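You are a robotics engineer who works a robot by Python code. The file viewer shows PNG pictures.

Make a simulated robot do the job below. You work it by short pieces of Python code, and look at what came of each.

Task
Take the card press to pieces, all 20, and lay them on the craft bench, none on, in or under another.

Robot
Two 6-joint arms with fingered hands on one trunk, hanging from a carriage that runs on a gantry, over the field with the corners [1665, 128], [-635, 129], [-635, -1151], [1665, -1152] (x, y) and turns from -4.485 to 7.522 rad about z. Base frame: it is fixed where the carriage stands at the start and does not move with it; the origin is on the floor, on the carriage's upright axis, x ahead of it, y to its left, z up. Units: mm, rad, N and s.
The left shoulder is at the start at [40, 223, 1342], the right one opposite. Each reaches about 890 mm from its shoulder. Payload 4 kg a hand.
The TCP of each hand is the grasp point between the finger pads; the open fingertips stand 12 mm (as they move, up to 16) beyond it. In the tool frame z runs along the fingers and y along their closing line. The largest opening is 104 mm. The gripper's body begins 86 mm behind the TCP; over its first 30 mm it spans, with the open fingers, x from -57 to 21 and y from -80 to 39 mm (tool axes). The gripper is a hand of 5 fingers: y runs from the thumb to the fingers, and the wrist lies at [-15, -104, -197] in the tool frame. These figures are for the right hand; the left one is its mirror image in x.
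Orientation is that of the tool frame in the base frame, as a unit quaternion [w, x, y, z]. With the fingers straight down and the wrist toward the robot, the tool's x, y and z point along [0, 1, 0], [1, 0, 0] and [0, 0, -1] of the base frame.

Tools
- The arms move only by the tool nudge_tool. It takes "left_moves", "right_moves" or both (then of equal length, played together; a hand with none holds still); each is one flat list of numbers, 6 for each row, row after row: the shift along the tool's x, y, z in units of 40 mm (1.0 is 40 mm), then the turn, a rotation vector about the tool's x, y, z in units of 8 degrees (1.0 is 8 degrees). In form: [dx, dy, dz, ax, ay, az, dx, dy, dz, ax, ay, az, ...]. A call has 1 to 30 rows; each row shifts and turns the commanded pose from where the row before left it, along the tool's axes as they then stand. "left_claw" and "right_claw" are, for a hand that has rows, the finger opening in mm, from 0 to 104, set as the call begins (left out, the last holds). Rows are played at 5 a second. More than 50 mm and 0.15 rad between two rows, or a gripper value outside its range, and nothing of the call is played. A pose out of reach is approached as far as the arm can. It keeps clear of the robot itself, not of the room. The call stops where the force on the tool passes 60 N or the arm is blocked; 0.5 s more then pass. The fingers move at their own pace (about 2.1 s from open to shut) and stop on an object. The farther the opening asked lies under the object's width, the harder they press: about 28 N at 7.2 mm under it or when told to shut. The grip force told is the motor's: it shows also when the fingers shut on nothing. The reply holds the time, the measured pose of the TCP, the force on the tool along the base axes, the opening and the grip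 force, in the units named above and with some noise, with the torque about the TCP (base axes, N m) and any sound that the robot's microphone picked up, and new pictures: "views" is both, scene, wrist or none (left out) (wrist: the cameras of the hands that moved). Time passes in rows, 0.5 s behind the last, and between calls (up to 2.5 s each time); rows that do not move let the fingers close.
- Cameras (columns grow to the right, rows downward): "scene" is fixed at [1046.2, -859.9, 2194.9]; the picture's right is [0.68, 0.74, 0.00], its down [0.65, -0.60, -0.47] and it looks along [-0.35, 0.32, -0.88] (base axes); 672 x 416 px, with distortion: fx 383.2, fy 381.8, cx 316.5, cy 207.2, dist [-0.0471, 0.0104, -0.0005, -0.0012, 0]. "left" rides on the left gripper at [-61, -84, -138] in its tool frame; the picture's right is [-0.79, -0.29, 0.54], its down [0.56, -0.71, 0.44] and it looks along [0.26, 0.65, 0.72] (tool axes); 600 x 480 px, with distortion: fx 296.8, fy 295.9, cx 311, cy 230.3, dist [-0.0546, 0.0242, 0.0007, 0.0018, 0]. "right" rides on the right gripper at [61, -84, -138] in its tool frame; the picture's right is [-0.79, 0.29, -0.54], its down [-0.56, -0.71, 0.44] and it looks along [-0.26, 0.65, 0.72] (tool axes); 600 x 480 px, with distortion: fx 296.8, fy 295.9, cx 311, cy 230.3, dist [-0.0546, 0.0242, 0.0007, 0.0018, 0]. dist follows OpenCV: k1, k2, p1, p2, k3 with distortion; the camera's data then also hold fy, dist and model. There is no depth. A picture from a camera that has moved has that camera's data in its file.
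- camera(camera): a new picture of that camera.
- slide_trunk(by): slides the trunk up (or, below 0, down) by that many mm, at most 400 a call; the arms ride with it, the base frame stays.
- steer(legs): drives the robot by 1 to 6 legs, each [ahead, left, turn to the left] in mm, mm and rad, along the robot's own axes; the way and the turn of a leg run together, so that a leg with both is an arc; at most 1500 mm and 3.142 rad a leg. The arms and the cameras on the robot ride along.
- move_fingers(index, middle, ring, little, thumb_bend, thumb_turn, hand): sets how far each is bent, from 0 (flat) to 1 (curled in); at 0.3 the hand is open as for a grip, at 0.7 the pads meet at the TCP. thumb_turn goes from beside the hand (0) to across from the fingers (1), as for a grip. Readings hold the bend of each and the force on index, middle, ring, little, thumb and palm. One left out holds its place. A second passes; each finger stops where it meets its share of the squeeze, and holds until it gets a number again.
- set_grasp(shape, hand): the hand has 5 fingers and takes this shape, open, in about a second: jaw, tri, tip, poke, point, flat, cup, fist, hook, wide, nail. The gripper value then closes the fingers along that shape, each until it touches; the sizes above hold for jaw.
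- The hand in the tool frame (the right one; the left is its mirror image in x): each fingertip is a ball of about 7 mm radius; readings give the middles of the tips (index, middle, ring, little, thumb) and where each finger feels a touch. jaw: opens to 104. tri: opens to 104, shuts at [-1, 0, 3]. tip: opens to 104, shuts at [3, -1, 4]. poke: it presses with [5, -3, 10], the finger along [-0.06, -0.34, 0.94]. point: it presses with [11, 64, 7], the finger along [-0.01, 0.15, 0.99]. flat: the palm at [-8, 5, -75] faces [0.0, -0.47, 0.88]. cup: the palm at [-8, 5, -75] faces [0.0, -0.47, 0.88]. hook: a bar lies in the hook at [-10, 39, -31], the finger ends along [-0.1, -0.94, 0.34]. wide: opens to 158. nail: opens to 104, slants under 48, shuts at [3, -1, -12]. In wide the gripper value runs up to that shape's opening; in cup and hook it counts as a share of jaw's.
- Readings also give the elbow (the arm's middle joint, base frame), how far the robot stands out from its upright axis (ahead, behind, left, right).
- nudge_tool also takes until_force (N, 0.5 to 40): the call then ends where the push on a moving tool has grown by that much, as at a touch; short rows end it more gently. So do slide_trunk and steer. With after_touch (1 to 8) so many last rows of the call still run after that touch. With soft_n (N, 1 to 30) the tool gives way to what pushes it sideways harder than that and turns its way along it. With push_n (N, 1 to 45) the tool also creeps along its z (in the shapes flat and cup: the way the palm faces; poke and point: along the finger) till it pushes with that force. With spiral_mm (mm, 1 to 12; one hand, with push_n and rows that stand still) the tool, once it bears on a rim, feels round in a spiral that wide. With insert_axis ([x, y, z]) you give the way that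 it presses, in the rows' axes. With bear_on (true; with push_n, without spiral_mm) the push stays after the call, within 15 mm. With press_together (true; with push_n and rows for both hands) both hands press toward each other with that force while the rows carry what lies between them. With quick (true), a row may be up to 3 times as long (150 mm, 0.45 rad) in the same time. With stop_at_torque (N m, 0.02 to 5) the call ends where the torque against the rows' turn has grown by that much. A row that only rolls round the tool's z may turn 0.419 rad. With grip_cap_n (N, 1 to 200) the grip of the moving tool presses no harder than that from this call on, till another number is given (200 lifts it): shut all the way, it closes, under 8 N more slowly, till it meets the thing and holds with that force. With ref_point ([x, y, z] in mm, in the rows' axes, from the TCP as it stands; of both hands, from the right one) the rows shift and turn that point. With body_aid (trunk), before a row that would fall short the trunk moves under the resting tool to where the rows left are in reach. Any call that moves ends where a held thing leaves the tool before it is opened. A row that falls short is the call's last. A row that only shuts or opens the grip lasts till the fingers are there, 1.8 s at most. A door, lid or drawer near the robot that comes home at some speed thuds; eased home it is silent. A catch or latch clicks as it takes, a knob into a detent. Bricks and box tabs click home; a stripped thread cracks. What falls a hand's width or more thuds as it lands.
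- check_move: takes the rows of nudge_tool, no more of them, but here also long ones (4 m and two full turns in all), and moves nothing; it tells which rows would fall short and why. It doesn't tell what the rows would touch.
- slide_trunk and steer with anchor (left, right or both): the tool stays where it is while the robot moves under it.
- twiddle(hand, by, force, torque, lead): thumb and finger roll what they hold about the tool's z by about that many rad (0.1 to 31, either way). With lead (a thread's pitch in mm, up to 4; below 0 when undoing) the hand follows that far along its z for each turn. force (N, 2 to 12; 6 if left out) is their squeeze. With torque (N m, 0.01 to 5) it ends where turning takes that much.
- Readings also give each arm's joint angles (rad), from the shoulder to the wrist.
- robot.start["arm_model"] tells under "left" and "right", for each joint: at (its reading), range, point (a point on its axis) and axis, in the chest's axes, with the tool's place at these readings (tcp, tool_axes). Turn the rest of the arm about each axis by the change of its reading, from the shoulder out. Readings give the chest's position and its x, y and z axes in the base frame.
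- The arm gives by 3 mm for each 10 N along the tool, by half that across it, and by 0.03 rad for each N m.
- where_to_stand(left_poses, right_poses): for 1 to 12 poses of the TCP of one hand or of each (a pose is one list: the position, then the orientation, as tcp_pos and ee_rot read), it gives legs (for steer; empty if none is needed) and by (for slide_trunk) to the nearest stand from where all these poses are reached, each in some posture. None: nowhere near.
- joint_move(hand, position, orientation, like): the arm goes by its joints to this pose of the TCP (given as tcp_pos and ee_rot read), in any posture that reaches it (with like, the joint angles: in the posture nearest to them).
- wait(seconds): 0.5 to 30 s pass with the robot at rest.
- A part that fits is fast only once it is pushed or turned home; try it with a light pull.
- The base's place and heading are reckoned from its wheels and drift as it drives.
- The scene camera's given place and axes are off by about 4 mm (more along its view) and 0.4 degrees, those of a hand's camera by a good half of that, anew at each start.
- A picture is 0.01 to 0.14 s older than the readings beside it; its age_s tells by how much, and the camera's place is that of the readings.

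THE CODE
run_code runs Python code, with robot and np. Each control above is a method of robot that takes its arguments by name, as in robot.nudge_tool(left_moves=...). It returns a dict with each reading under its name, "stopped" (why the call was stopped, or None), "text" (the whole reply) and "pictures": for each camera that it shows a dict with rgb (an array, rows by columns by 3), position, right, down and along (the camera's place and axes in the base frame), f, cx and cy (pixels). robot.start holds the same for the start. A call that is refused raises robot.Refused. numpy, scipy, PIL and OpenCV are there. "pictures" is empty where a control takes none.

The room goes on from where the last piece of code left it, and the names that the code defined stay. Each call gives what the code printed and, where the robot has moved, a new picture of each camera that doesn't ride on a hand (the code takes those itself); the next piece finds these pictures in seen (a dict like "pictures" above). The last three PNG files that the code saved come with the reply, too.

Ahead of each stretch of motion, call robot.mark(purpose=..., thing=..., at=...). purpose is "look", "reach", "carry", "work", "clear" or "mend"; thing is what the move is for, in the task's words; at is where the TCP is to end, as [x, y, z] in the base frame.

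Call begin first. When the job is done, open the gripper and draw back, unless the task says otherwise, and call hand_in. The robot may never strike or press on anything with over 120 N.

Request:
begin()

```text
The code runs in /workdir/runs/start0.
time_s: 0.0
left_tcp_pos: [592.0, 424.3, 1212.5]
left_ee_rot: [0.001, 0.707, 0.707, 0.0]
left_ft_force: [-0.3, -0.3, -0.7]
left_wrist_torque: [0.05, -0.01, -0.03]
left_width: 103.6
left_finger_force: 0.1
left_shape: jaw
left_bend: [0.3, 0.3, 0.3, 0.3, 0.3, 0.98]
left_finger forces: [0.0, 0.0, 0.1, 0.1, 0.0, 0.1]
left_fingertips: [[-11.0, 58.8, 2.7], [9.7, 59.3, 4.1], [30.6, 58.9, -0.3], [54.8, 55.0, -18.3], [-0.9, -59.1, 1.6]]
left_joint angles: [0.857, 0.483, 0.0, 1.709, 0.503, -1.904, 0.068]
left_elbow: [289.7, 384.8, 1166.0]
right_tcp_pos: [485.8, -385.8, 1087.3]
right_ee_rot: [0.0, 0.707, 0.707, 0.001]
right_ft_force: [0.6, -0.1, 0.5]
right_wrist_torque: [-0.01, 0.0, -0.02]
right_width: 103.4
right_finger_force: 0.1
right_shape: jaw
right_bend: [0.3, 0.3, 0.3, 0.3, 0.3, 0.98]
right_finger forces: [0.0, 0.0, 0.0, 0.0, 0.1, 0.0]
right_fingertips: [[11.2, 57.8, 2.5], [-10.6, 58.5, 3.7], [-31.0, 59.6, 0.0], [-55.1, 54.7, -18.1], [-0.3, -58.6, 2.3]]
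right_joint angles: [-0.565, 1.991, 0.0, 2.197, 0.639, -0.569, 1.457]
right_elbow: [141.4, -535.7, 1443.9]
trunk travel left (down, up): [-675.0, 125.0]
robot x, y, heading: [1.5, -2.4, -0.001]
stands out: [668.0, 94.0, 487.0, 617.0]
chest position: [0.8, 0.6, 1342.8]
chest axes: [[1.0, 0.0, 0.0], [0.0, 1.0, 0.0], [0.0, 0.0, 1.0]]
at 0 s; pictures: scene
```

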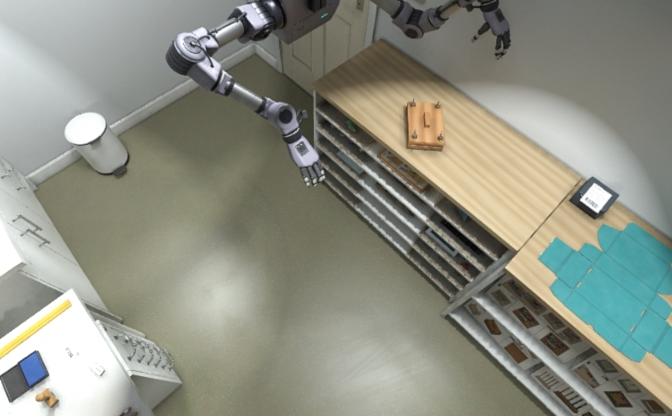

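```python
from PIL import Image
import cv2, json
print(robot.start.keys())
print(robot.start['text'])
p=robot.start['pictures']['scene']
print({k:v for k,v in p.items() if k!='rgb'})
im=Image.fromarray(p['rgb'])
im.crop((380,75,480,175)).resize((1000,1000),Image.BICUBIC).save('a.png')
l=robot.camera(camera='left'); r=robot.camera(camera='right')
Image.fromarray(l['pictures']['left']['rgb']).save('l.png')
Image.fromarray(r['pictures']['right']['rgb']).save('r.png')
print({k:v for k,v in l['pictures']['left'].items() if k!='rgb'})
print(robot.start['arm_model'])
```

```text
dict_keys(['stopped', 'text', 'time_s', 'left_tcp_pos', 'left_ee_rot', 'left_ft_force', 'left_wrist_torque', 'left_width', 'left_finger_force', 'left_shape', 'left_bend', 'left_finger forces', 'left_fingertips', 'left_joint angles', 'left_elbow', 'right_tcp_pos', 'right_ee_rot', 'right_ft_force', 'right_wrist_torque', 'right_width', 'right_finger_force', 'right_shape', 'right_bend', 'right_finger forces', 'right_fingertips', 'right_joint angles', 'right_elbow', 'trunk travel left (down, up)', 'robot x, y, heading', 'stands out', 'chest position', 'chest axes', 'pictures', 'arm_model'])
time_s: 0.0
left_tcp_pos: [592.0, 424.3, 1212.5]
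left_ee_rot: [0.001, 0.707, 0.707, 0.0]
left_ft_force: [-0.3, -0.3, -0.7]
left_wrist_torque: [0.05, -0.01, -0.03]
left_width: 103.6
left_finger_force: 0.1
left_shape: jaw
left_bend: [0.3, 0.3, 0.3, 0.3, 0.3, 0.98]
left_finger forces: [0.0, 0.0, 0.1, 0.1, 0.0, 0.1]
left_fingertips: [[-11.0, 58.8, 2.7], [9.7, 59.3, 4.1], [30.6, 58.9, -0.3], [54.8, 55.0, -18.3], [-0.9, -59.1, 1.6]]
left_joint angles: [0.857, 0.483, 0.0, 1.709, 0.503, -1.904, 0.068]
left_elbow: [289.7, 384.8, 1166.0]
right_tcp_pos: [485.8, -385.8, 1087.3]
right_ee_rot: [0.0, 0.707, 0.707, 0.001]
right_ft_force: [0.6, -0.1, 0.5]
right_wrist_torque: [-0.01, 0.0, -0.02]
right_width: 103.4
right_finger_force: 0.1
right_shape: jaw
right_bend: [0.3, 0.3, 0.3, 0.3, 0.3, 0.98]
right_finger forces: [0.0, 0.0, 0.0, 0.0, 0.1, 0.0]
right_fingertips: [[11.2, 57.8, 2.5], [-10.6, 58.5, 3.7], [-31.0, 59.6, 0.0], [-55.1, 54.7, -18.1], [-0.3, -58.6, 2.3]]
right_joint angles: [-0.565, 1.991, 0.0, 2.197, 0.639, -0.569, 1.457]
right_elbow: [141.4, -535.7, 1443.9]
trunk travel left (down, up): [-675.0, 125.0]
robot x, y, heading: [1.5, -2.4, -0.001]
stands out: [668.0, 94.0, 487.0, 617.0]
chest position: [0.8, 0.6, 1342.8]
chest axes: [[1.0, 0.0, 0.0], [0.0, 1.0, 0.0], [0.0, 0.0, 1.0]]
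{'position': array([1046.2, -859.9, 2194.9]), 'right': array([0.6771, 0.7359, 0.    ]), 'down': array([ 0.6487, -0.5969, -0.4722]), 'along': array([-0.3475,  0.3197, -0.8815]), 'f': 383.2, 'cx': 316.5, 'cy': 207.2, 'fy': 381.8, 'dist': array([-0.0471,  0.0104, -0.0005, -0.0012,  0.    ]), 'model': 'radial', 'age_s': 0.042}
{'position': array([ 507.5,  363.7, 1350.9]), 'right': array([-0.2885, -0.7885, -0.5431]), 'down': array([-0.7052,  0.5587, -0.4365]), 'along': array([ 0.6476,  0.2572, -0.7173]), 'f': 296.8, 'cx': 311.0, 'cy': 230.3, 'fy': 295.9, 'dist': array([-0.0546,  0.0242,  0.0007,  0.0018,  0.    ]), 'model': 'radial', 'age_s': 0.048}
{'left': {'at': [0.85696, 0.48398, 0.0, 1.70885, 0.50213, -1.90363, 0.06789], 'range': [[-1.15192, 2.96706], [-0.40143, 2.56563], [0.0, 0.0], [0.03491, 2.51327], [-2.86234, 2.86234], [-2.00713, 2.00713], [-3.00197, 3.00197]], 'point': [[40.0, 152.4, 0.0], [40.0, 223.0, 0.0], [109.1, 271.0, -59.8], [290.1, 383.1, -176.5], [367.9, 390.7, -108.9], [488.1, 439.7, 67.7], [521.2, 439.7, 23.7]], 'axis': [[0.0, -1.0, 0.0], [0.6547, 0.0, 0.7559], [0.0, 0.0, 0.0], [0.3517, -0.8852, -0.3046], [-0.5564, 0.064, -0.8284], [-0.0541, -0.9977, -0.0408], [-0.6019, 0.0, 0.7986]], 'slides': [False, False, False, False, False, False, False], 'tcp': [592.6, 424.7, -129.6], 'tool_axes': [[-0.0001, 1.0, 0.0], [1.0, 0.0001, 0.0001], [0.0001, 0.0, -1.0]]}, 'right': {'at': [-0.56566, 1.99125, 0.0, 2.19789, 0.63844, -0.56915, 1.45752], 'range': [[-1.15192, 2.96706], [-0.40143, 2.56563], [0.0, 0.0], [0.03491, 2.51327], [-2.86234, 2.86234], [-2.00713, 2.00713], [-3.00197, 3.00197]], 'point': [[40.0, -152.3, 0.0], [40.0, -223.0, 0.0], [62.6, -317.2, 35.6], [140.8, -537.2, 102.4], [216.1, -506.6, 38.4], [382.4, -401.1, -57.8], [415.4, -401.1, -101.7]], 'axis': [[0.0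, -1.0, 0.0], [-0.8443, 0.0, 0.5359], [0.0, 0.0, 0.0], [0.4892, 0.4081, 0.7708], [0.5553, 0.5357, -0.6361], [0.7937, -0.1128, 0.5978], [0.6017, 0.0003, -0.7988]], 'slides': [False, False, False, False, False, False, False], 'tcp': [486.8, -386.1, -255.0], 'tool_axes': [[-0.0004, 1.0, 0.0001], [1.0, 0.0004, -0.0002], [-0.0002, 0.0001, -1.0]]}}
at 0 s; pictures: a.png, l.png, r.png
```

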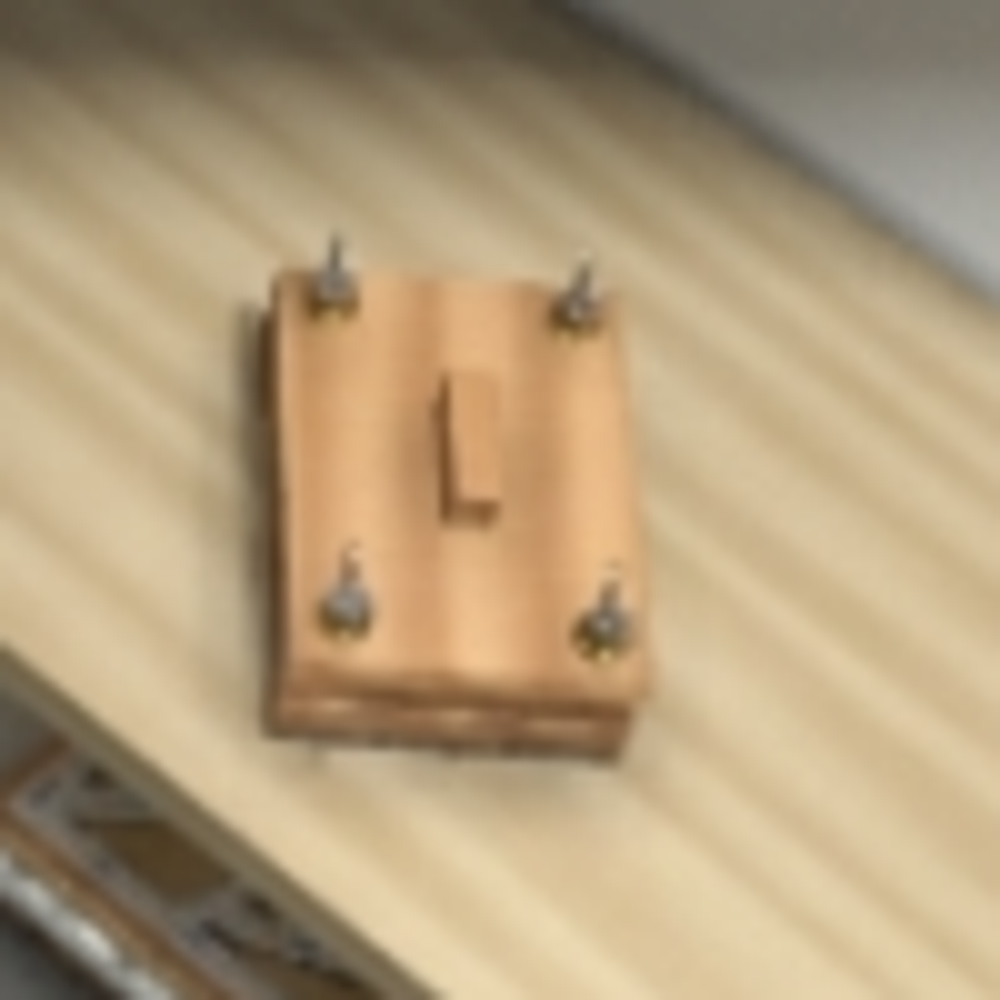

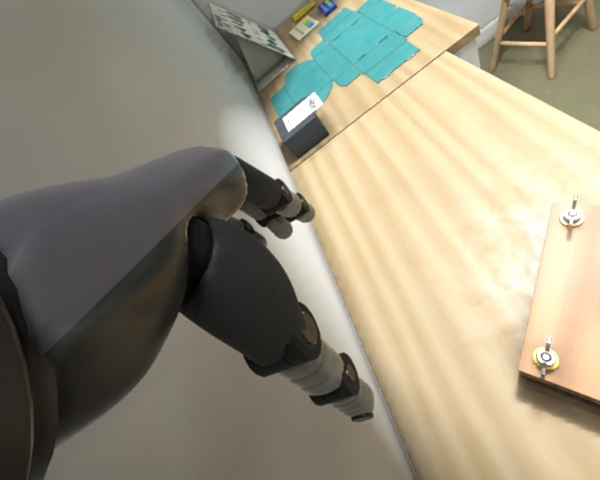

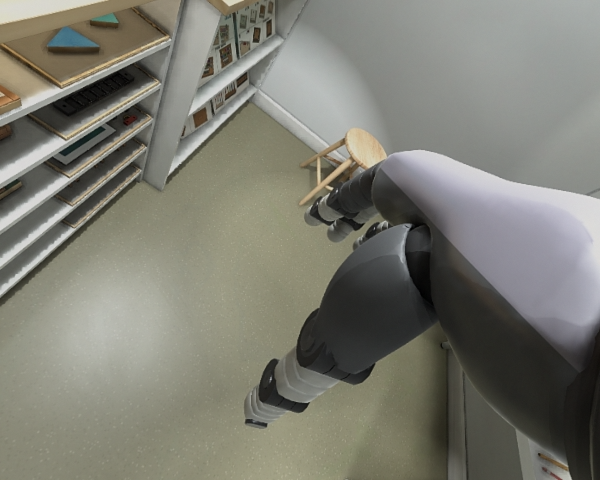

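```python
from scipy.spatial.transform import Rotation as Rot
np.set_printoptions(precision=2,suppress=True,linewidth=160)
def Kof(p): return np.array([[p['f'],0,p['cx']],[0,p.get('fy',p['f']),p['cy']],[0,0,1.]])
def ray(p,u,v):
    x=cv2.undistortPointsIter(np.array([[[u,v]]],float),Kof(p),np.array(p['dist'],float),None,None,(3,50,1e-9))[0,0]
    d=x[0]*np.array(p['right'])+x[1]*np.array(p['down'])+np.array(p['along'])
    return np.array(p['position'],float),d/np.linalg.norm(d)
def onz(p,u,v,z):
    o,d=ray(p,u,v); return o+d*(z-o[2])/d[2]
def proj(p,X):
    X=np.atleast_2d(np.array(X,float))-np.array(p['position'])
    C=np.stack([X@np.array(p['right']),X@np.array(p['down']),X@np.array(p['along'])],1)
    return cv2.projectPoints(C,np.zeros(3),np.zeros(3),Kof(p),np.array(p['dist'],float))[0][:,0]
def tri(*obs):
    A=np.zeros((3,3));b=np.zeros(3);rs=[]
    for p,u,v in obs:
        o,d=ray(p,u,v);M=np.eye(3)-np.outer(d,d);A+=M;b+=M@o;rs.append((o,M))
    X=np.linalg.solve(A,b)
    return X,[round(float(np.linalg.norm(M@(X-o))),2) for o,M in rs]
def crop(p,box,s,name,grid=0):
    im=Image.fromarray(p['rgb']).crop(box); im=im.resize((int(im.width*s),int(im.height*s)),Image.BICUBIC)
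    if grid:
        from PIL import ImageDraw
        d=ImageDraw.Draw(im)
        for x in range((box[0]//grid+1)*grid,box[2],grid):
            X=(x-box[0]+.5)*s; d.line([(X,0),(X,8)],fill=(255,0,0)); d.text((X+2,8),str(x),fill=(255,0,0))
        for y in range((box[1]//grid+1)*grid,box[3],grid):
            Y=(y-box[1]+.5)*s; d.line([(0,Y),(8,Y)],fill=(255,0,0)); d.text((10,Y-5),str(y),fill=(255,0,0))
    im.save(name); return im
S0=p; L0=l['pictures']['left']; R0=r['pictures']['right']
crop(L0,(490,170,600,430),4,'a.png',10)
crop(S0,(290,20,672,330),3,'b.png',20)
print(tri((L0,545,357),(S0,413,104)))
print(tri((L0,545,357),(S0,437,105.5)))
print(tri((L0,572,217),(S0,439.6,138)))
print(tri((L0,572,217),(S0,437,105.5)))
```

```text
(array([495.73, 296.12, 922.36]), [51.64, 51.64])
(array([538.5 , 322.81, 944.26]), [0.86, 0.86])
(array([655.21, 195.94, 935.23]), [0.3, 0.3])
(array([ 596.67,  233.68, 1050.23]), [19.32, 19.32])
at 0 s; pictures: a.png, b.png
```

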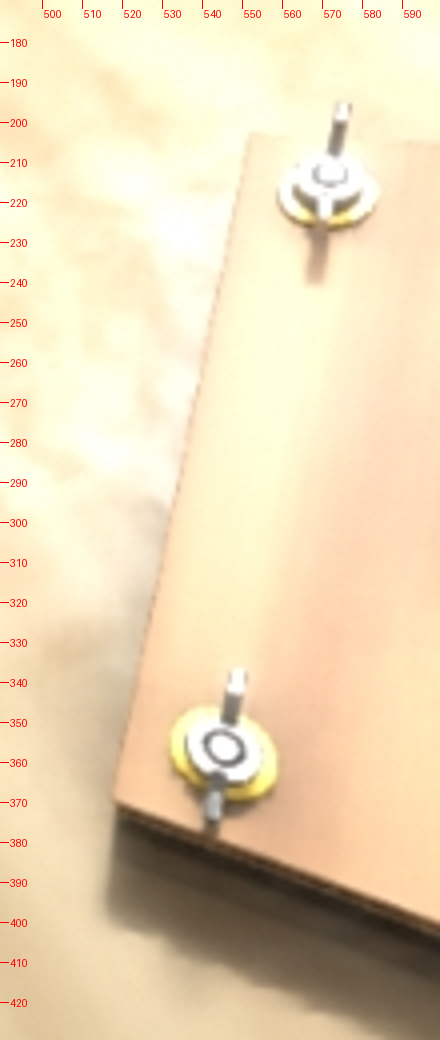

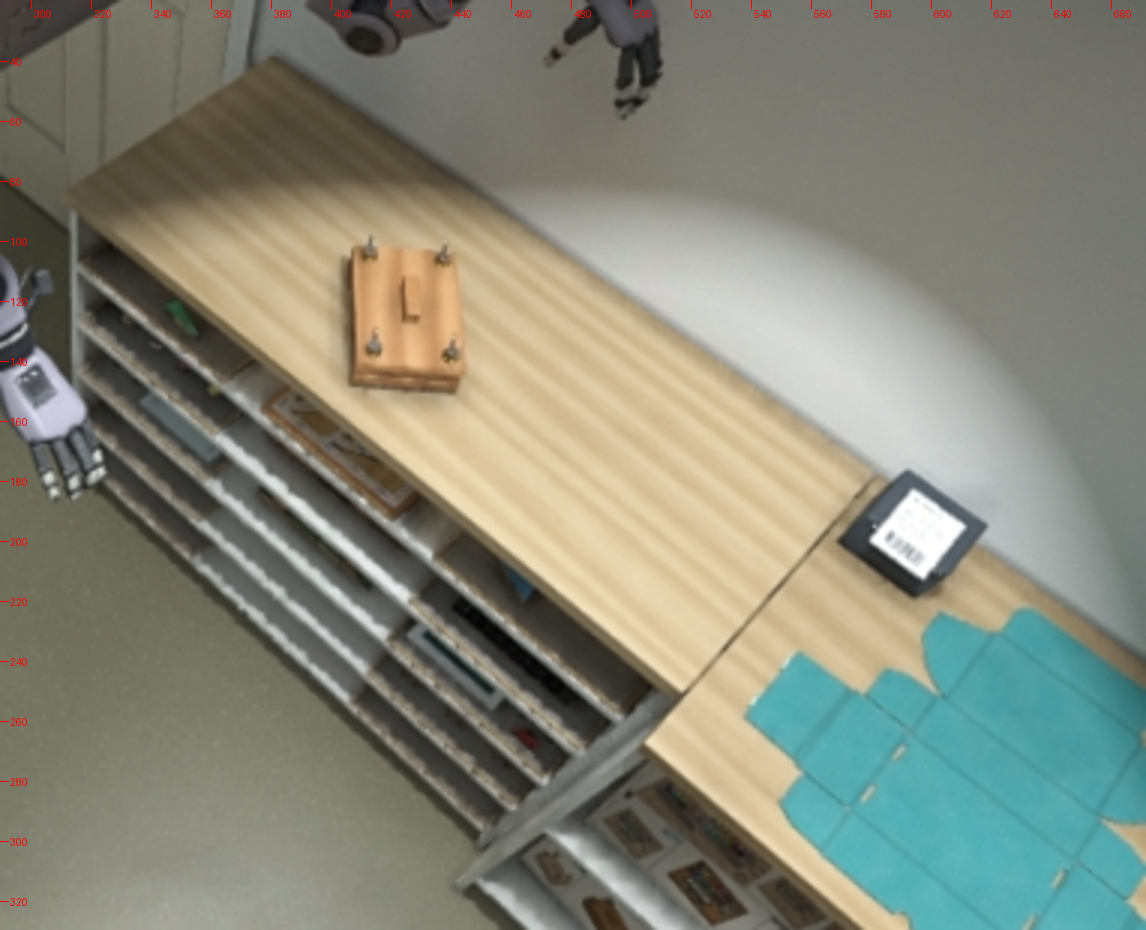

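```python
print(tri((L0,291,171),(S0,580.5,179)))
print(tri((L0,446,52),(S0,517,250.5)))
print(tri((L0,518,370),(S0,441,104.5)))
print(tri((L0,552,203),(S0,444.5,144)))
for z in (860,870,880,890):
    print(z,[onz(S0,u,v,z) for u,v in [(312,83.5),(381,39),(580.5,179),(517,250.5)]])
for u,v in [(413,103),(437.5,105.5),(440,137.5),(414.5,135)]:
    print(onz(S0,u,v,938))
crop(L0,(250,0,600,260),3,'a.png',20)
```

```text
(array([1173.45,  527.85,  864.49]), [1.72, 1.72])
(array([1168.15,   49.69,  865.56]), [2.25, 2.25])
(array([540.19, 352.67, 931.04]), [0.46, 0.46])
(array([686.45, 193.91, 926.31]), [0.07, 0.07])
860 [array([  7.22,  66.94, 860.  ]), array([ 10.72, 552.96, 860.  ]), array([1174.6 ,  534.87,  860.  ]), array([1170.2,   55.6,  860. ])]
870 [array([ 15.,  60., 870.]), array([ 18.47, 542.38, 870.  ]), array([1173.64,  524.42,  870.  ]), array([1169.27,   48.74,  870.  ])]
880 [array([ 22.78,  53.05, 880.  ]), array([ 26.23, 531.8 , 880.  ]), array([1172.68,  513.97,  880.  ]), array([1168.34,   41.88,  880.  ])]
890 [array([ 30.57,  46.11, 890.  ]), array([ 33.99, 521.21, 890.  ]), array([1171.72,  503.52,  890.  ]), array([1167.41,   35.02,  890.  ])]
[454.5  260.86 938.  ]
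[536.67 329.99 938.  ]
[655.8  197.12 938.  ]
[575.31 128.12 938.  ]
at 0 s; pictures: a.png
```

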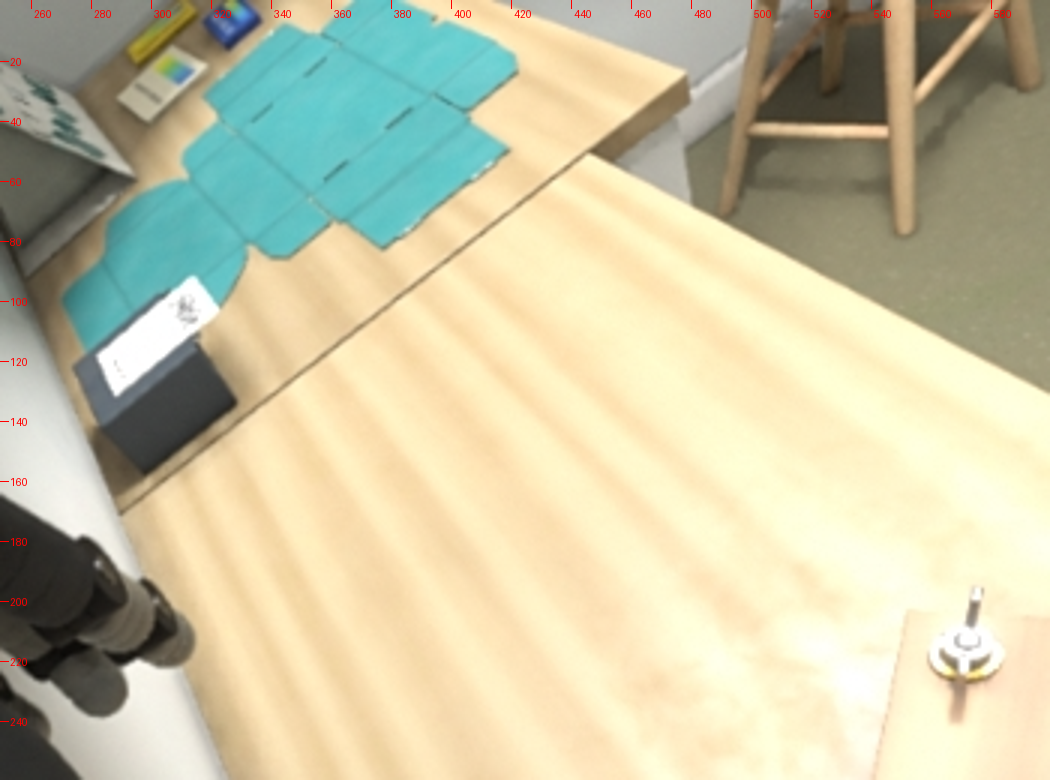

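```python
from scipy.optimize import least_squares
AM=robot.start['arm_model']
def q2R(q): return Rot.from_quat([q[1],q[2],q[3],q[0]]).as_matrix()
def R2q(R):
    x=Rot.from_matrix(R).as_quat(); return [float(x[3]),float(x[0]),float(x[1]),float(x[2])]
def fk(hand,q,pts=False):
    m=AM[hand]; R=np.eye(3); t=np.zeros(3); P=[]
    for i in range(7):
        pt=np.array(m['point'][i]); P.append(R@pt+t)
        a=np.array(m['axis'][i]); n=np.linalg.norm(a)
        if n<.5: continue
        Ri=Rot.from_rotvec(a/n*(q[i]-m['at'][i])).as_matrix()
        t=R@(pt-Ri@pt)+t; R=R@Ri
    T=R@np.array(m['tcp'])+t; Rt=R@np.array(m['tool_axes']).T
    return (T,Rt,np.array(P)) if pts else (T,Rt)
IDX=[0,1,3,4,5,6]
def ik(hand,T,Rt,q0):
    rg=np.array(AM[hand]['range'])[IDX]
    def f(x):
        q=np.zeros(7);q[IDX]=x;t,R=fk(hand,q)
        return np.r_[(t-T),200*Rot.from_matrix(R@Rt.T).as_rotvec()]
    x0=np.clip(np.array(q0)[IDX],rg[:,0]+1e-4,rg[:,1]-1e-4)
    s=least_squares(f,x0,bounds=(rg[:,0],rg[:,1]))
    q=np.zeros(7);q[IDX]=s.x
    return q,float(np.linalg.norm(s.fun))
def Rdown(yaw_deg):
    # tool y points along yaw (frame angle), z down
    a=np.radians(yaw_deg); y=np.array([np.cos(a),np.sin(a),0]); z=np.array([0,0,-1.]); return np.stack([np.cross(y,z),y,z],1)
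print(Rdown(0))
for hand,sg in (('right',-1),('left',1)):
  for T in ([520,0,-400],[520,sg*150,-400],[420,0,-400]):
    print(hand,T)
    for dirn in (1,-1):
        q=np.array(AM[hand]['at'])
        # walk from the start
        T0,_=fk(hand,q)
        for s in np.linspace(0,1,8): q,e=ik(hand,T0+(np.array(T)-T0)*s,Rdown(0),q)
        if dirn==1: print('   q',q,e,'elbow',fk(hand,q,True)[2][3])
        for yaw in range(0,dirn*300,dirn*10):
            q2,e=ik(hand,np.array(T,float),Rdown(yaw),q)
            if e>1: break
            q=q2
        print('   limit',yaw,q)
th=np.pi/2;D=np.array([555,-320.]);v=np.pi/4*np.array([D[0]+D[1],-D[0]+D[1]]);print(v)
for s in np.linspace(.05,1,11):
    a=th*s;V=np.array([[np.sin(a),-(1-np.cos(a))],[1-np.cos(a),np.sin(a)]])/th;c=V@v
    Rz=np.array([[np.cos(a),-np.sin(a)],[np.sin(a),np.cos(a)]]);print(round(s,2),c,c+Rz@[668,487],c+Rz@[560,-386])
```

```text
[[-0.  1.  0.]
 [ 1.  0.  0.]
 [ 0.  0. -1.]]
right [520, 0, -400]
   q [-1.1   2.57  0.    2.23 -0.62 -0.86  3.  ] 222.7894031691128 elbow [ 310.51 -410.46  105.12]
   limit 0 [-1.1   2.57  0.    2.23 -0.62 -0.86  3.  ]
   limit 0 [-1.1   2.57  0.    2.23 -0.62 -0.86  3.  ]
right [520, -150, -400]
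   q [-1.12  2.57  0.    2.06 -0.51 -0.71  3.  ] 108.19811804700775 elbow [ 313.13 -410.46   98.11]
   limit 0 [-1.12  2.57  0.    2.06 -0.51 -0.71  3.  ]
   limit 0 [-1.12  2.57  0.    2.06 -0.51 -0.71  3.  ]
right [420, 0, -400]
   q [-1.15  2.57  0.    2.35 -0.61 -0.91  3.  ] 186.4303459824947 elbow [ 315.97 -410.46   89.81]
   limit 0 [-1.15  2.57  0.    2.35 -0.61 -0.91  3.  ]
   limit 0 [-1.15  2.57  0.    2.35 -0.61 -0.91  3.  ]
left [520, 0, -400]
   q [ 0.33 -0.4   0.    1.61 -0.07 -1.43 -0.04] 95.00016511098764 elbow [ 172.62   88.52 -289.25]
   limit 0 [ 0.33 -0.4   0.    1.61 -0.07 -1.43 -0.04]
   limit 0 [ 0.33 -0.4   0.    1.61 -0.07 -1.43 -0.04]
left [520, 150, -400]
   q [ 0.2  -0.4   0.    1.83 -0.35 -1.37 -0.1 ] 4.178657586641408 elbow [ 131.73   88.52 -304.69]
   limit 0 [ 0.2  -0.4   0.    1.83 -0.35 -1.37 -0.1 ]
   limit 0 [ 0.2  -0.4   0.    1.83 -0.35 -1.37 -0.1 ]
left [420, 0, -400]
   q [ 0.04 -0.4   0.    2.    0.09 -1.53 -0.16] 122.43060684529217 elbow [  81.69   88.52 -315.45]
   limit 0 [ 0.04 -0.4   0.    2.    0.09 -1.53 -0.16]
   limit 0 [ 0.04 -0.4   0.    2.    0.09 -1.53 -0.16]
[ 184.57 -687.22]
0.05 [ 10.57 -33.96] [638.3  503.95] [ 599.13 -374.84]
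0.15 [ 37.83 -95.75] [578.61 529.5 ] [ 670.53 -345.34]
0.24 [  73.98 -152.8 ] [515.79 545.91] [ 736.75 -305.55]
0.34 [ 118.2  -203.85] [451.23 552.78] [ 796.32 -256.36]
0.43 [ 169.53 -247.74] [386.36 549.99] [ 847.91 -198.85]
0.52 [ 226.81 -283.53] [322.63 537.58] [ 890.38 -134.32]
0.62 [ 288.77 -310.39] [261.45 515.83] [922.79 -64.19]
0.72 [ 354.04 -327.75] [204.19 485.23] [944.41   9.98]
0.81 [ 421.16 -335.21] [152.11 446.46] [954.76  86.54]
0.9 [ 488.65 -332.61] [106.38 400.37] [953.62 163.78]
1.0 [ 555. -320.] [ 68. 348.] [941. 240.]
at 0 s; pictures: none, as the robot has not moved
```

```python
import time
def rodr(a,t):
    x,y,z=a;c=np.cos(t);s=np.sin(t);C=1-c
    return np.array([[c+x*x*C,x*y*C-z*s,x*z*C+y*s],[y*x*C+z*s,c+y*y*C,y*z*C-x*s],[z*x*C-y*s,z*y*C+x*s,c+z*z*C]])
_M={h:(np.array(AM[h]['point']),np.array([np.array(a)/max(np.linalg.norm(a),1e-9) for a in AM[h]['axis']]),np.array(AM[h]['at']),np.array(AM[h]['tcp']),np.array(AM[h]['tool_axes']).T,np.array(AM[h]['range'])) for h in AM}
def fkj(hand,q):
    pt,ax,at,tcp,ta,rg=_M[hand];R=np.eye(3);t=np.zeros(3);P=[];A=[]
    for i in IDX:
        P.append(R@pt[i]+t);A.append(R@ax[i]);Ri=rodr(ax[i],q[i]-at[i]);t=R@(pt[i]-Ri@pt[i])+t;R=R@Ri
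    T=R@tcp+t;P=np.array(P);A=np.array(A)
    return T,R@ta,np.r_[np.cross(A,T-P).T,200*A.T],P
def ik(hand,T,Rt,q0,n=40):
    rg=_M[hand][5];q=np.array(q0,float)
    for it in range(n):
        t,R,J,P=fkj(hand,q);e=np.r_[T-t,200*Rot.from_matrix(Rt@R.T).as_rotvec()]
        if np.linalg.norm(e)<.05:break
        d=J.T@np.linalg.solve(J@J.T+25*np.eye(6),e);m=np.abs(d).max()
        if m>.4:d*=.4/m
        q[IDX]+=d;q=np.clip(q,rg[:,0],rg[:,1])
    return q,float(np.linalg.norm(e))
qL=np.array(AM['left']['at'])
def yawrange(hand,T,q0,y0):
    q,e=ik(hand,np.array(T,float),Rdown(y0),q0,80)
    if e>1:return None
    out=[]
    for dirn in(-1,1):
        qq=q.copy();last=y0
        for yaw in range(y0,y0+dirn*300,dirn*10):
            q2,e=ik(hand,np.array(T,float),Rdown(yaw),qq,15)
            if e>1 or np.abs(q2-qq).max()>.8:break
            qq=q2;last=yaw
        out.append(last)
    return out
t0=time.time()
for z in(-400,-300,-200):
  print('z',z)
  for x in (350,450,550,650):
    print(x,[ (y,yawrange('left',[x,y,z],qL,-50)) for y in (0,60,120,200,280,360,440)])
print(time.time()-t0)
```

```text
z -400
350 [(0, None), (60, None), (120, None), (200, [-90, -10]), (280, [-110, 50]), (360, None), (440, None)]
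450 [(0, None), (60, None), (120, [-80, -40]), (200, [-80, 0]), (280, [-90, 100]), (360, [-100, 100]), (440, [-100, 100])]
550 [(0, None), (60, [-110, -50]), (120, [-100, -20]), (200, [-100, 110]), (280, [-100, 110]), (360, [-100, 120]), (440, [-100, 160])]
650 [(0, [-80, -40]), (60, [-90, -20]), (120, [-90, 30]), (200, [-90, 90]), (280, [-80, 100]), (360, [-60, 100]), (440, [-50, -50])]
z -300
350 [(0, None), (60, [-60, -50]), (120, None), (200, None), (280, None), (360, None), (440, None)]
450 [(0, None), (60, None), (120, None), (200, [-60, 0]), (280, [-80, 90]), (360, [-90, 70]), (440, [-90, -40])]
550 [(0, None), (60, None), (120, [-70, -30]), (200, [-70, 20]), (280, [-80, 90]), (360, [-80, 90]), (440, [-80, 100])]
650 [(0, [-100, -50]), (60, [-100, -30]), (120, [-100, 10]), (200, [-100, 110]), (280, [-90, 110]), (360, [-80, 110]), (440, [-60, 110])]
z -200
350 [(0, None), (60, None), (120, None), (200, None), (280, None), (360, None), (440, None)]
450 [(0, None), (60, None), (120, None), (200, None), (280, [-80, -30]), (360, [-80, 10]), (440, [-80, -50])]
550 [(0, None), (60, None), (120, None), (200, None), (280, [-50, 70]), (360, [-60, 60]), (440, [-60, 60])]
650 [(0, None), (60, [-110, -30]), (120, [-90, 0]), (200, [-80, 90]), (280, [-80, 90]), (360, [-80, 120]), (440, [-60, 110])]
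3.6296017169952393
at 0 s; pictures: none, as the robot has not moved
```

```python
for z in(-450,-520,-590):
  print('z',z)
  for x in (400,480,560,640):
    print(x,[ (y,yawrange('left',[x,y,z],qL,-60)) for y in (-40,0,60,120,200,280,360,440)])
def twist(D,th):
    V=np.array([[np.sin(th),-(1-np.cos(th))],[1-np.cos(th),np.sin(th)]])/th
    return np.linalg.solve(V,D)
D1=np.array([20,-130.]);v=twist(np.array([555,-340.])-D1,np.pi/2);print(v)
for s in np.linspace(.05,1,8):
    a=th*s;V=np.array([[np.sin(a),-(1-np.cos(a))],[1-np.cos(a),np.sin(a)]])/th;c=D1+V@v
    Rz=np.array([[np.cos(a),-np.sin(a)],[np.sin(a),np.cos(a)]]);print(round(s,2),c,c+Rz@[668,487],c+Rz@[560,-386])
```

```text
z -450
400 [(-40, None), (0, None), (60, None), (120, [-90, -40]), (200, [-90, 0]), (280, [-100, 110]), (360, [-110, 110]), (440, [-110, 110])]
480 [(-40, None), (0, None), (60, [-110, -60]), (120, [-100, -30]), (200, [-100, 20]), (280, [-100, 120]), (360, [-100, 120]), (440, [-100, 130])]
560 [(-40, None), (0, None), (60, [-130, -40]), (120, [-140, -10]), (200, [-140, 140]), (280, [-130, 150]), (360, [-110, 150]), (440, [-80, 140])]
640 [(-40, [-70, -60]), (0, [-80, -40]), (60, [-80, -10]), (120, [-80, 80]), (200, [-80, 90]), (280, [-70, 100]), (360, [-60, 100]), (440, None)]
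z -520
400 [(-40, None), (0, None), (60, None), (120, [-110, -30]), (200, [-110, 20]), (280, [-110, 130]), (360, [-110, 130]), (440, [-120, 140])]
480 [(-40, None), (0, None), (60, [-190, -50]), (120, [-150, -10]), (200, [-130, 150]), (280, [-120, 150]), (360, [-160, 170]), (440, [-110, 170])]
560 [(-40, None), (0, [-100, -50]), (60, [-110, -20]), (120, [-110, 20]), (200, [-110, 120]), (280, [-100, 120]), (360, [-80, 120]), (440, [-60, 120])]
640 [(-40, None), (0, [-60, -30]), (60, [-60, 20]), (120, [-70, 60]), (200, [-60, 70]), (280, [-60, -60]), (360, None), (440, None)]
z -590
400 [(-40, None), (0, None), (60, [-170, -50]), (120, [-180, -10]), (200, [-150, 160]), (280, [-140, 170]), (360, [-160, 170]), (440, [-150, 180])]
480 [(-40, None), (0, [-120, -60]), (60, [-130, -30]), (120, [-140, 10]), (200, [-140, 140]), (280, [-130, 150]), (360, [-100, 150]), (440, [-70, 130])]
560 [(-40, [-70, -50]), (0, [-80, -40]), (60, [-80, 0]), (120, [-90, 70]), (200, [-80, 90]), (280, [-70, 100]), (360, [-60, 100]), (440, None)]
640 [(-40, None), (0, None), (60, None), (120, None), (200, None), (280, None), (360, None), (440, None)]
[ 255.25 -585.12]
0.05 [  33.9  -158.73] [661.63 379.18] [ 622.46 -499.6 ]
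0.19 [  82.47 -230.27] [582.19 428.28] [ 729.83 -438.9 ]
0.32 [ 145.08 -289.91] [494.16 459.45] [ 821.92 -356.86]
0.46 [ 218.9  -334.96] [401.53 471.29] [ 894.58 -257.2 ]
0.59 [ 300.57 -363.37] [308.49 463.27] [ 944.51 -144.41]
0.73 [ 386.4  -373.86] [219.26 435.75] [969.44 -23.62]
0.86 [ 472.51 -365.95] [137.86 389.96] [968.25  99.71]
1.0 [ 555. -340.] [ 68. 328.] [941. 220.]
at 0 s; pictures: none, as the robot has not moved
```

```python
th=np.radians(60);D=np.array([547,-344.]);v=twist(D,th);print(v)
ymax=0
for s in np.linspace(.02,1,12):
    a=th*s;V=np.array([[np.sin(a),-(1-np.cos(a))],[1-np.cos(a),np.sin(a)]])/th;c=V@v
    Rz=np.array([[np.cos(a),-np.sin(a)],[np.sin(a),np.cos(a)]]);print(round(s,2),c,c+Rz@[668,487],c+Rz@[560,-386])
    ymax=max(ymax,(c+Rz@[668,487])[1])
print(ymax)
if ymax<505:
    robot.mark(purpose='reach',thing='card press',at=[476,381,1212])
    r=robot.steer(legs=[[float(v[0]),float(v[1]),float(th)]])
    print(r['text'])
    l=robot.camera(camera='left');L1=l['pictures']['left'];Image.fromarray(L1['rgb']).save('l.png')
```

```text
[ 315.96 -598.38]
0.02 [  6.44 -11.9 ] [664.1  488.98] [ 574.4  -386.09]
0.11 [ 38.12 -63.17] [646.25 496.8 ] [ 638.47 -382.82]
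0.2 [  74.43 -111.26] [627.75 502.93] [ 701.95 -373.59]
0.29 [ 115.06 -155.77] [608.76 507.3 ] [ 764.29 -358.5 ]
0.38 [ 159.67 -196.29] [589.45 509.88] [ 824.96 -337.66]
0.47 [ 207.85 -232.48] [569.97 510.66] [ 883.42 -311.26]
0.55 [ 259.2  -264.03] [550.51 509.62] [ 939.17 -279.52]
0.64 [ 313.26 -290.66] [531.24 506.77] [ 991.72 -242.73]
0.73 [ 369.57 -312.13] [512.31 502.13] [1040.61 -201.21]
0.82 [ 427.64 -328.26] [493.9  495.75] [1085.42 -155.31]
0.91 [ 486.95 -338.92] [476.16 487.69] [1125.77 -105.44]
1.0 [ 547. -344.] [459.25 478.  ] [1161.29  -52.03]
510.6590167978085
at 0 s; pictures: none, as the robot has not moved
```

```python
D1=np.array([60,-130.]);v=twist(D-D1,th);print(v)
ymax=0
for s in np.linspace(.02,1,12):
    a=th*s;V=np.array([[np.sin(a),-(1-np.cos(a))],[1-np.cos(a),np.sin(a)]])/th;c=D1+V@v
    Rz=np.array([[np.cos(a),-np.sin(a)],[np.sin(a),np.cos(a)]]);ymax=max(ymax,(c+Rz@[668,487])[1])
print(ymax)
robot.mark(purpose='reach',thing='card press',at=[476,381,1212])
r=robot.steer(legs=[[float(D1[0]),float(D1[1]),0],[float(v[0]),float(v[1]),float(th)]])
print(r['text'])
l=robot.camera(camera='left');L1=l['pictures']['left'];Image.fromarray(L1['rgb']).save('l.png')
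```

```text
[ 329.61 -449.07]
479.48569577146895
time_s: 4.2
left_tcp_pos: [475.4, 380.5, 1212.3]
left_ee_rot: [0.0, 0.26, 0.966, 0.0]
left_ft_force: [0.7, 0.5, 0.6]
left_wrist_torque: [0.03, -0.02, 0.01]
left_width: 103.6
left_finger_force: 0.0
left_shape: jaw
left_bend: [0.3, 0.3, 0.3, 0.3, 0.3, 0.98]
left_finger forces: [0.0, 0.0, 0.1, 0.0, 0.0, 0.0]
left_fingertips: [[-11.0, 58.8, 2.7], [9.7, 59.3, 4.1], [30.6, 58.9, -0.3], [54.8, 55.0, -18.3], [-0.9, -59.1, 1.6]]
left_joint angles: [0.857, 0.483, 0.0, 1.709, 0.503, -1.904, 0.068]
left_elbow: [359.2, 99.2, 1166.3]
right_tcp_pos: [1124.1, -117.3, 1086.9]
right_ee_rot: [0.0, 0.258, 0.966, 0.0]
right_ft_force: [0.2, 0.0, -0.2]
right_wrist_torque: [0.02, 0.0, 0.02]
right_width: 103.5
right_finger_force: 0.0
right_shape: jaw
right_bend: [0.3, 0.3, 0.3, 0.3, 0.3, 0.98]
right_finger forces: [0.1, 0.0, 0.0, 0.0, 0.1, 0.0]
right_fingertips: [[11.2, 57.8, 2.5], [-10.6, 58.5, 3.7], [-31.0, 59.6, 0.0], [-55.1, 54.7, -18.1], [-0.3, -58.6, 2.3]]
right_joint angles: [-0.565, 1.991, 0.0, 2.197, 0.639, -0.569, 1.457]
right_elbow: [1080.5, -492.4, 1443.6]
trunk travel left (down, up): [-675.0, 125.0]
robot x, y, heading: [545.2, -347.8, 1.046]
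stands out: [669.0, 94.0, 487.0, 617.0]
chest position: [545.5, -344.4, 1342.1]
chest axes: [[0.5012, 0.8654, 0.0], [-0.8654, 0.5012, 0.0001], [0.0001, -0.0001, 1.0]]
cut short: leg 2
at 4 s; pictures: scene, l.png
```

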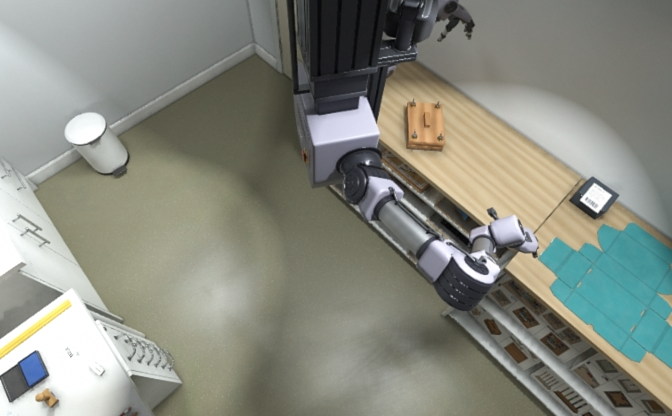

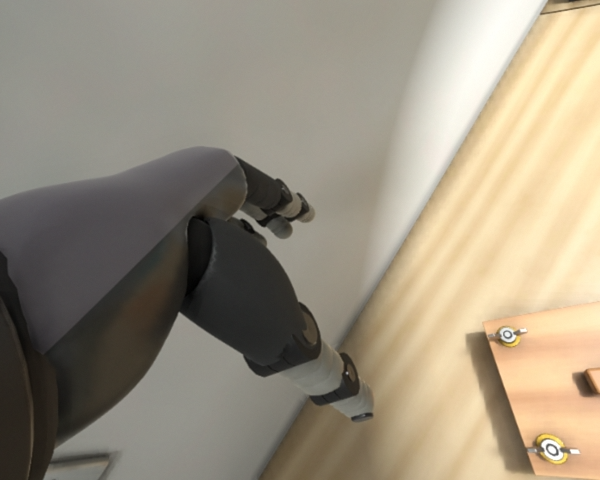

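```python
crop(L1,(460,300,600,480),6,'a.png',10)
S1=seen['scene']
print(tri((L0,545.5,356.3),(L1,507.3,334.5)))
print(tri((L1,551.5,448.5),(S0,413,103)))
for nm,pp in (('B',[(L0,548.5,338),(L0,542,376)]),('C',[(L0,574.7,196.5),(L0,568.3,238)])):
    print(nm,[onz(*a,945) for a in pp])
```

```text
(array([538.85, 322.55, 944.18]), [0.83, 0.83])
(array([460.53, 252.02, 948.36]), [1.21, 1.21])
B [array([552.99, 308.41, 945.  ]), array([525.73, 337.22, 945.  ])]
C [array([671.24, 179.53, 945.  ]), array([632.6 , 220.21, 945.  ])]
at 4 s; pictures: a.png
```

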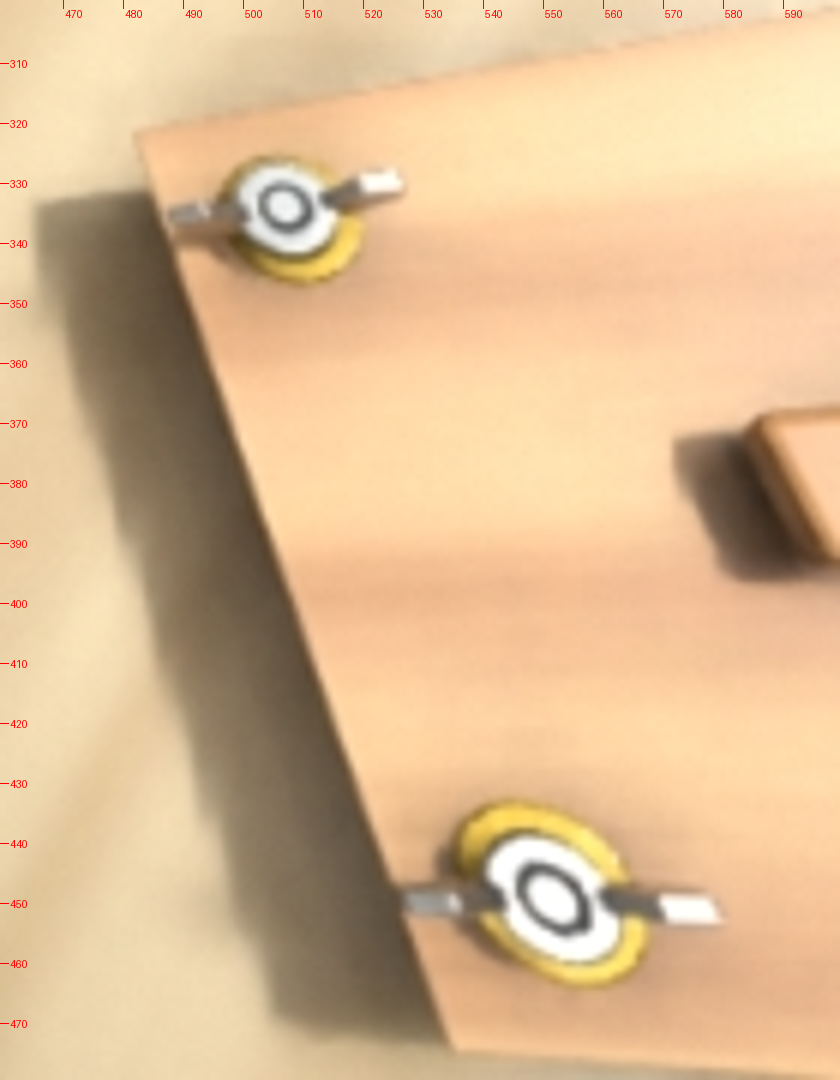

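```python
ST={'r':r}
def upd(r):
    ST['r']=r
    if r.get('stopped'): print('STOPPED:',r['stopped'])
    return r
def pose(h,r=None):
    r=r or ST['r']; return np.array(r[h+'_tcp_pos'],float),q2R(np.array(r[h+'_ee_rot'])/np.linalg.norm(r[h+'_ee_rot']))
def chest(r=None):
    r=r or ST['r']; return np.array(r['chest position'],float),np.array(r['chest axes'],float).T
def yawof(R): return np.degrees(np.arctan2(R[1,1],R[0,1]))
def sweep(h,P,yaws,dz=0,dxy=(0,0),q0=None,show=True):
    c,C=chest();c=c+[dxy[0],dxy[1],dz];q=np.array(q0 if q0 is not None else ST['r'][h+'_joint angles'],float);out=[]
    m=len(yaws)//2
    qm,e=ik(h,C.T@(np.array(P)-c),C.T@Rdown(yaws[m]),q,80);res={m:(qm,e)}
    for rng in (range(m+1,len(yaws)),range(m-1,-1,-1)):
        q=qm
        for i in rng:
            q,e=ik(h,C.T@(np.array(P)-c),C.T@Rdown(yaws[i]),q,40);res[i]=(q,e)
    if show:
        for i in range(len(yaws)): print('  ',yaws[i],res[i][0][IDX],round(res[i][1],1))
    return res
NUT={'A':np.array([459,254,944.]),'B':np.array([538.7,322.7,944.]),'C':np.array([654,194,944.]),'D':np.array([574.5,125,944.])}
for k in 'AB':
  for dz in (0,80):
    print(k,dz);sweep('left',NUT[k],list(range(-60,200,20)),dz)
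```

```text
A 0
   -60 [ 0.58  0.44  1.34  1.05 -2.01 -1.86] 67.4
   -40 [ 0.46  0.53  1.48  1.21 -2.   -1.51] 0.0
   -20 [ 0.33  0.62  1.63  1.27 -1.74 -1.18] 0.0
   0 [ 0.19  0.69  1.78  1.22 -1.49 -0.84] 0.0
   20 [ 0.07  0.7   1.91  1.03 -1.31 -0.46] 0.0
   40 [ 0.    0.62  2.    0.72 -1.27 -0.09] 0.0
   60 [-0.    0.47  2.03  0.38 -1.35  0.21] 0.0
   80 [ 0.04  0.29  2.01  0.04 -1.45  0.44] 0.0
   100 [ 0.1   0.15  1.94 -0.26 -1.54  0.66] 0.0
   120 [ 0.17  0.05  1.83 -0.5  -1.64  0.92] 0.0
   140 [ 0.26  0.01  1.7  -0.65 -1.78  1.2 ] 0.0
   160 [ 0.36 -0.01  1.55 -0.69 -1.94  1.5 ] 0.0
   180 [ 0.46  0.01  1.4  -0.65 -2.01  1.82] 31.1
A 80
   -60 [ 0.58  0.36  1.08  0.86 -2.01 -2.09] 15.6
   -40 [ 0.45  0.44  1.25  1.05 -1.89 -1.72] 0.0
   -20 [ 0.31  0.52  1.43  1.14 -1.66 -1.38] 0.0
   0 [ 0.17  0.56  1.59  1.12 -1.42 -1.03] 0.0
   20 [ 0.06  0.56  1.72  0.94 -1.23 -0.65] 0.0
   40 [-0.02  0.49  1.81  0.65 -1.14 -0.25] 0.0
   60 [-0.04  0.37  1.84  0.31 -1.14  0.11] 0.0
   80 [-0.02  0.24  1.82 -0.02 -1.2   0.43] 0.0
   100 [ 0.03  0.12  1.75 -0.3  -1.29  0.74] 0.0
   120 [ 0.1   0.04  1.65 -0.51 -1.42  1.04] 0.0
   140 [ 0.2   0.    1.52 -0.63 -1.58  1.35] 0.0
   160 [ 0.3  -0.01  1.37 -0.66 -1.76  1.65] 0.0
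   180 [ 0.41  0.    1.21 -0.59 -1.92  1.97] 0.0
B 0
   -60 [ 1.12  0.23  0.36  0.59 -1.92 -2.24] 0.0
   -40 [ 0.85  0.3   0.89  0.85 -1.94 -1.75] 0.0
   -20 [ 0.68  0.36  1.18  0.96 -1.8  -1.35] 0.0
   0 [ 0.54  0.39  1.4   0.93 -1.62 -0.99] 0.0
   20 [ 0.43  0.38  1.56  0.77 -1.48 -0.63] 0.0
   40 [ 0.35  0.31  1.66  0.51 -1.4  -0.29] 0.0
   60 [ 0.33  0.21  1.69  0.2  -1.37  0.03] 0.0
   80 [ 0.34  0.1   1.66 -0.11 -1.39  0.33] 0.0
   100 [ 0.38  0.01  1.57 -0.39 -1.43  0.65] 0.0
   120 [ 0.44 -0.05  1.44 -0.6  -1.53  0.98] 0.0
   140 [ 0.54 -0.07  1.27 -0.7  -1.67  1.31] 0.0
   160 [ 0.65 -0.07  1.07 -0.71 -1.82  1.65] 0.0
   180 [ 0.78 -0.06  0.85 -0.62 -1.95  2.01] 0.0
B 80
   -60 [ 1.08  0.21  0.22  0.54 -1.76 -2.36] 37.2
   -40 [ 1.06  0.26  0.22  0.7  -1.6  -2.08] 6.5
   -20 [ 0.71  0.31  0.89  0.88 -1.62 -1.56] 0.0
   0 [ 0.53  0.34  1.18  0.89 -1.46 -1.16] 0.0
   20 [ 0.4   0.32  1.37  0.75 -1.3  -0.78] 0.0
   40 [ 0.32  0.27  1.48  0.5  -1.19 -0.39] 0.0
   60 [ 0.28  0.18  1.51  0.18 -1.14 -0.01] 0.0
   80 [ 0.28  0.09  1.47 -0.14 -1.15  0.37] 0.0
   100 [ 0.32  0.01  1.38 -0.42 -1.21  0.75] 0.0
   120 [ 0.39 -0.04  1.24 -0.61 -1.33  1.11] 0.0
   140 [ 0.5  -0.06  1.07 -0.7  -1.48  1.46] 0.0
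   160 [ 0.63 -0.07  0.84 -0.68 -1.63  1.8 ] 0.0
   180 [ 0.81 -0.05  0.54 -0.58 -1.72  2.16] 0.0
at 4 s; pictures: none, as the robot has not moved
```

```python
from scipy.spatial.transform import Slerp
def rows_from(P0,R0,poses):
    rows=[];P=np.array(P0,float);R=R0
    for P1,R1 in poses:
        d=R.T@(np.array(P1)-P);w=Rot.from_matrix(R.T@R1).as_rotvec()
        rows+=list(d/40)+list(np.degrees(w)/8);P=np.array(P1,float);R=R1
    return [float(x) for x in rows]
def path(P0,R0,wps,v=35,w=0.135,ease=True,round_=25):
    # wps: list of (P,R); corners are rounded, speed eased at both ends
    Ps=[np.array(P0,float)]+[np.array(p,float) for p,_ in wps];Rs=[R0]+[R for _,R in wps]
    cost=[max(np.linalg.norm(Ps[i+1]-Ps[i])/v,Rot.from_matrix(Rs[i].T@Rs[i+1]).magnitude()/w,1e-6) for i in range(len(wps))]
    s=np.r_[0,np.cumsum(cost)];tot=s[-1]
    n=max(1,int(np.ceil(tot-1e-6)))
    if ease and tot>1.5:
        n=int(np.ceil(tot+1));wt=np.ones(n);wt[0]=wt[-1]=.5
    else: wt=np.ones(n)
    u=np.cumsum(wt)/wt.sum()*tot;u[-1]=tot
    sl=Slerp(s,Rot.from_matrix(np.array(Rs)));A=np.array(Ps)
    return [(np.array([np.interp(x,s,A[:,k]) for k in range(3)]),sl(min(x,tot)).as_matrix()) for x in u]
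def play(h,poses,start=None,claw=None,views=None,**kw):
    P0,R0=start if start is not None else pose(h)
    r=None
    for i in range(0,len(poses),30):
        ch=poses[i:i+30];a={h+'_moves':rows_from(P0,R0,ch)}
        if claw is not None and i==0:a[h+'_claw']=float(claw)
        if views and i+30>=len(poses):a['views']=views
        r=upd(robot.nudge_tool(**a,**kw));P0,R0=ch[-1]
        if r.get('stopped'):break
    return r
def go(h,wps,v=35,w=0.135,claw=None,views=None,start=None,hold=0,**kw):
    P0,R0=start if start is not None else pose(h)
    ps=path(P0,R0,wps,v,w);ps+=[ps[-1]]*hold
    return play(h,ps,(P0,R0),claw,views,**kw)
def brief(h='left',r=None):
    r=r or ST['r'];P,R=pose(h,r)
    print('t',r['time_s'],'P',P,'yaw %.1f'%yawof(R),'z',R[:,2].round(3),'w',r[h+'_width'],'grip',r[h+'_finger_force'],'F',r[h+'_ft_force'],'T',r[h+'_wrist_torque'],'ff',r[h+'_finger forces'])
def shot(h='left',name=None):
    c=robot.camera(camera=h);p=c['pictures'][h]
    if name: Image.fromarray(p['rgb']).resize((p['rgb'].shape[1]*2,p['rgb'].shape[0]*2),Image.BICUBIC).save(name)
    return p
robot.mark(purpose='reach',thing='wing nut',at=[459,254,940])
r=upd(robot.set_grasp(shape='tip',hand='left'));print(r['left_fingertips'],r['left_bend'],r['left_width'])
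r=go('left',[(NUT['A']+[0,0,55],Rdown(42))],claw=44);brief();print(r['left_fingertips'])
L2=shot('left','l.png')
```

```text
[[-11.2, 56.8, 2.6], [9.8, -4.2, -41.5], [26.1, -8.1, -49.5], [41.8, -9.8, -57.2], [-0.9, -59.1, 1.6]] [0.32, 0.9, 0.92, 0.93, 0.3, 0.98] 99.2
t 7.4 P [458.  253.9 998.5] yaw 41.8 z [-0.  0. -1.] w 43.2 grip 0.0 F [0.4, 0.4, -0.2] T [0.01, 0.0, 0.01] ff [0.0, 0.0, 0.0, 0.1, 0.1, 0.1]
[[-9.1, 27.8, 4.0], [9.4, -3.9, -47.1], [25.8, -6.5, -54.4], [42.1, -10.6, -61.3], [-0.3, -29.4, 2.9]]
at 7 s; pictures: scene, l.png
```

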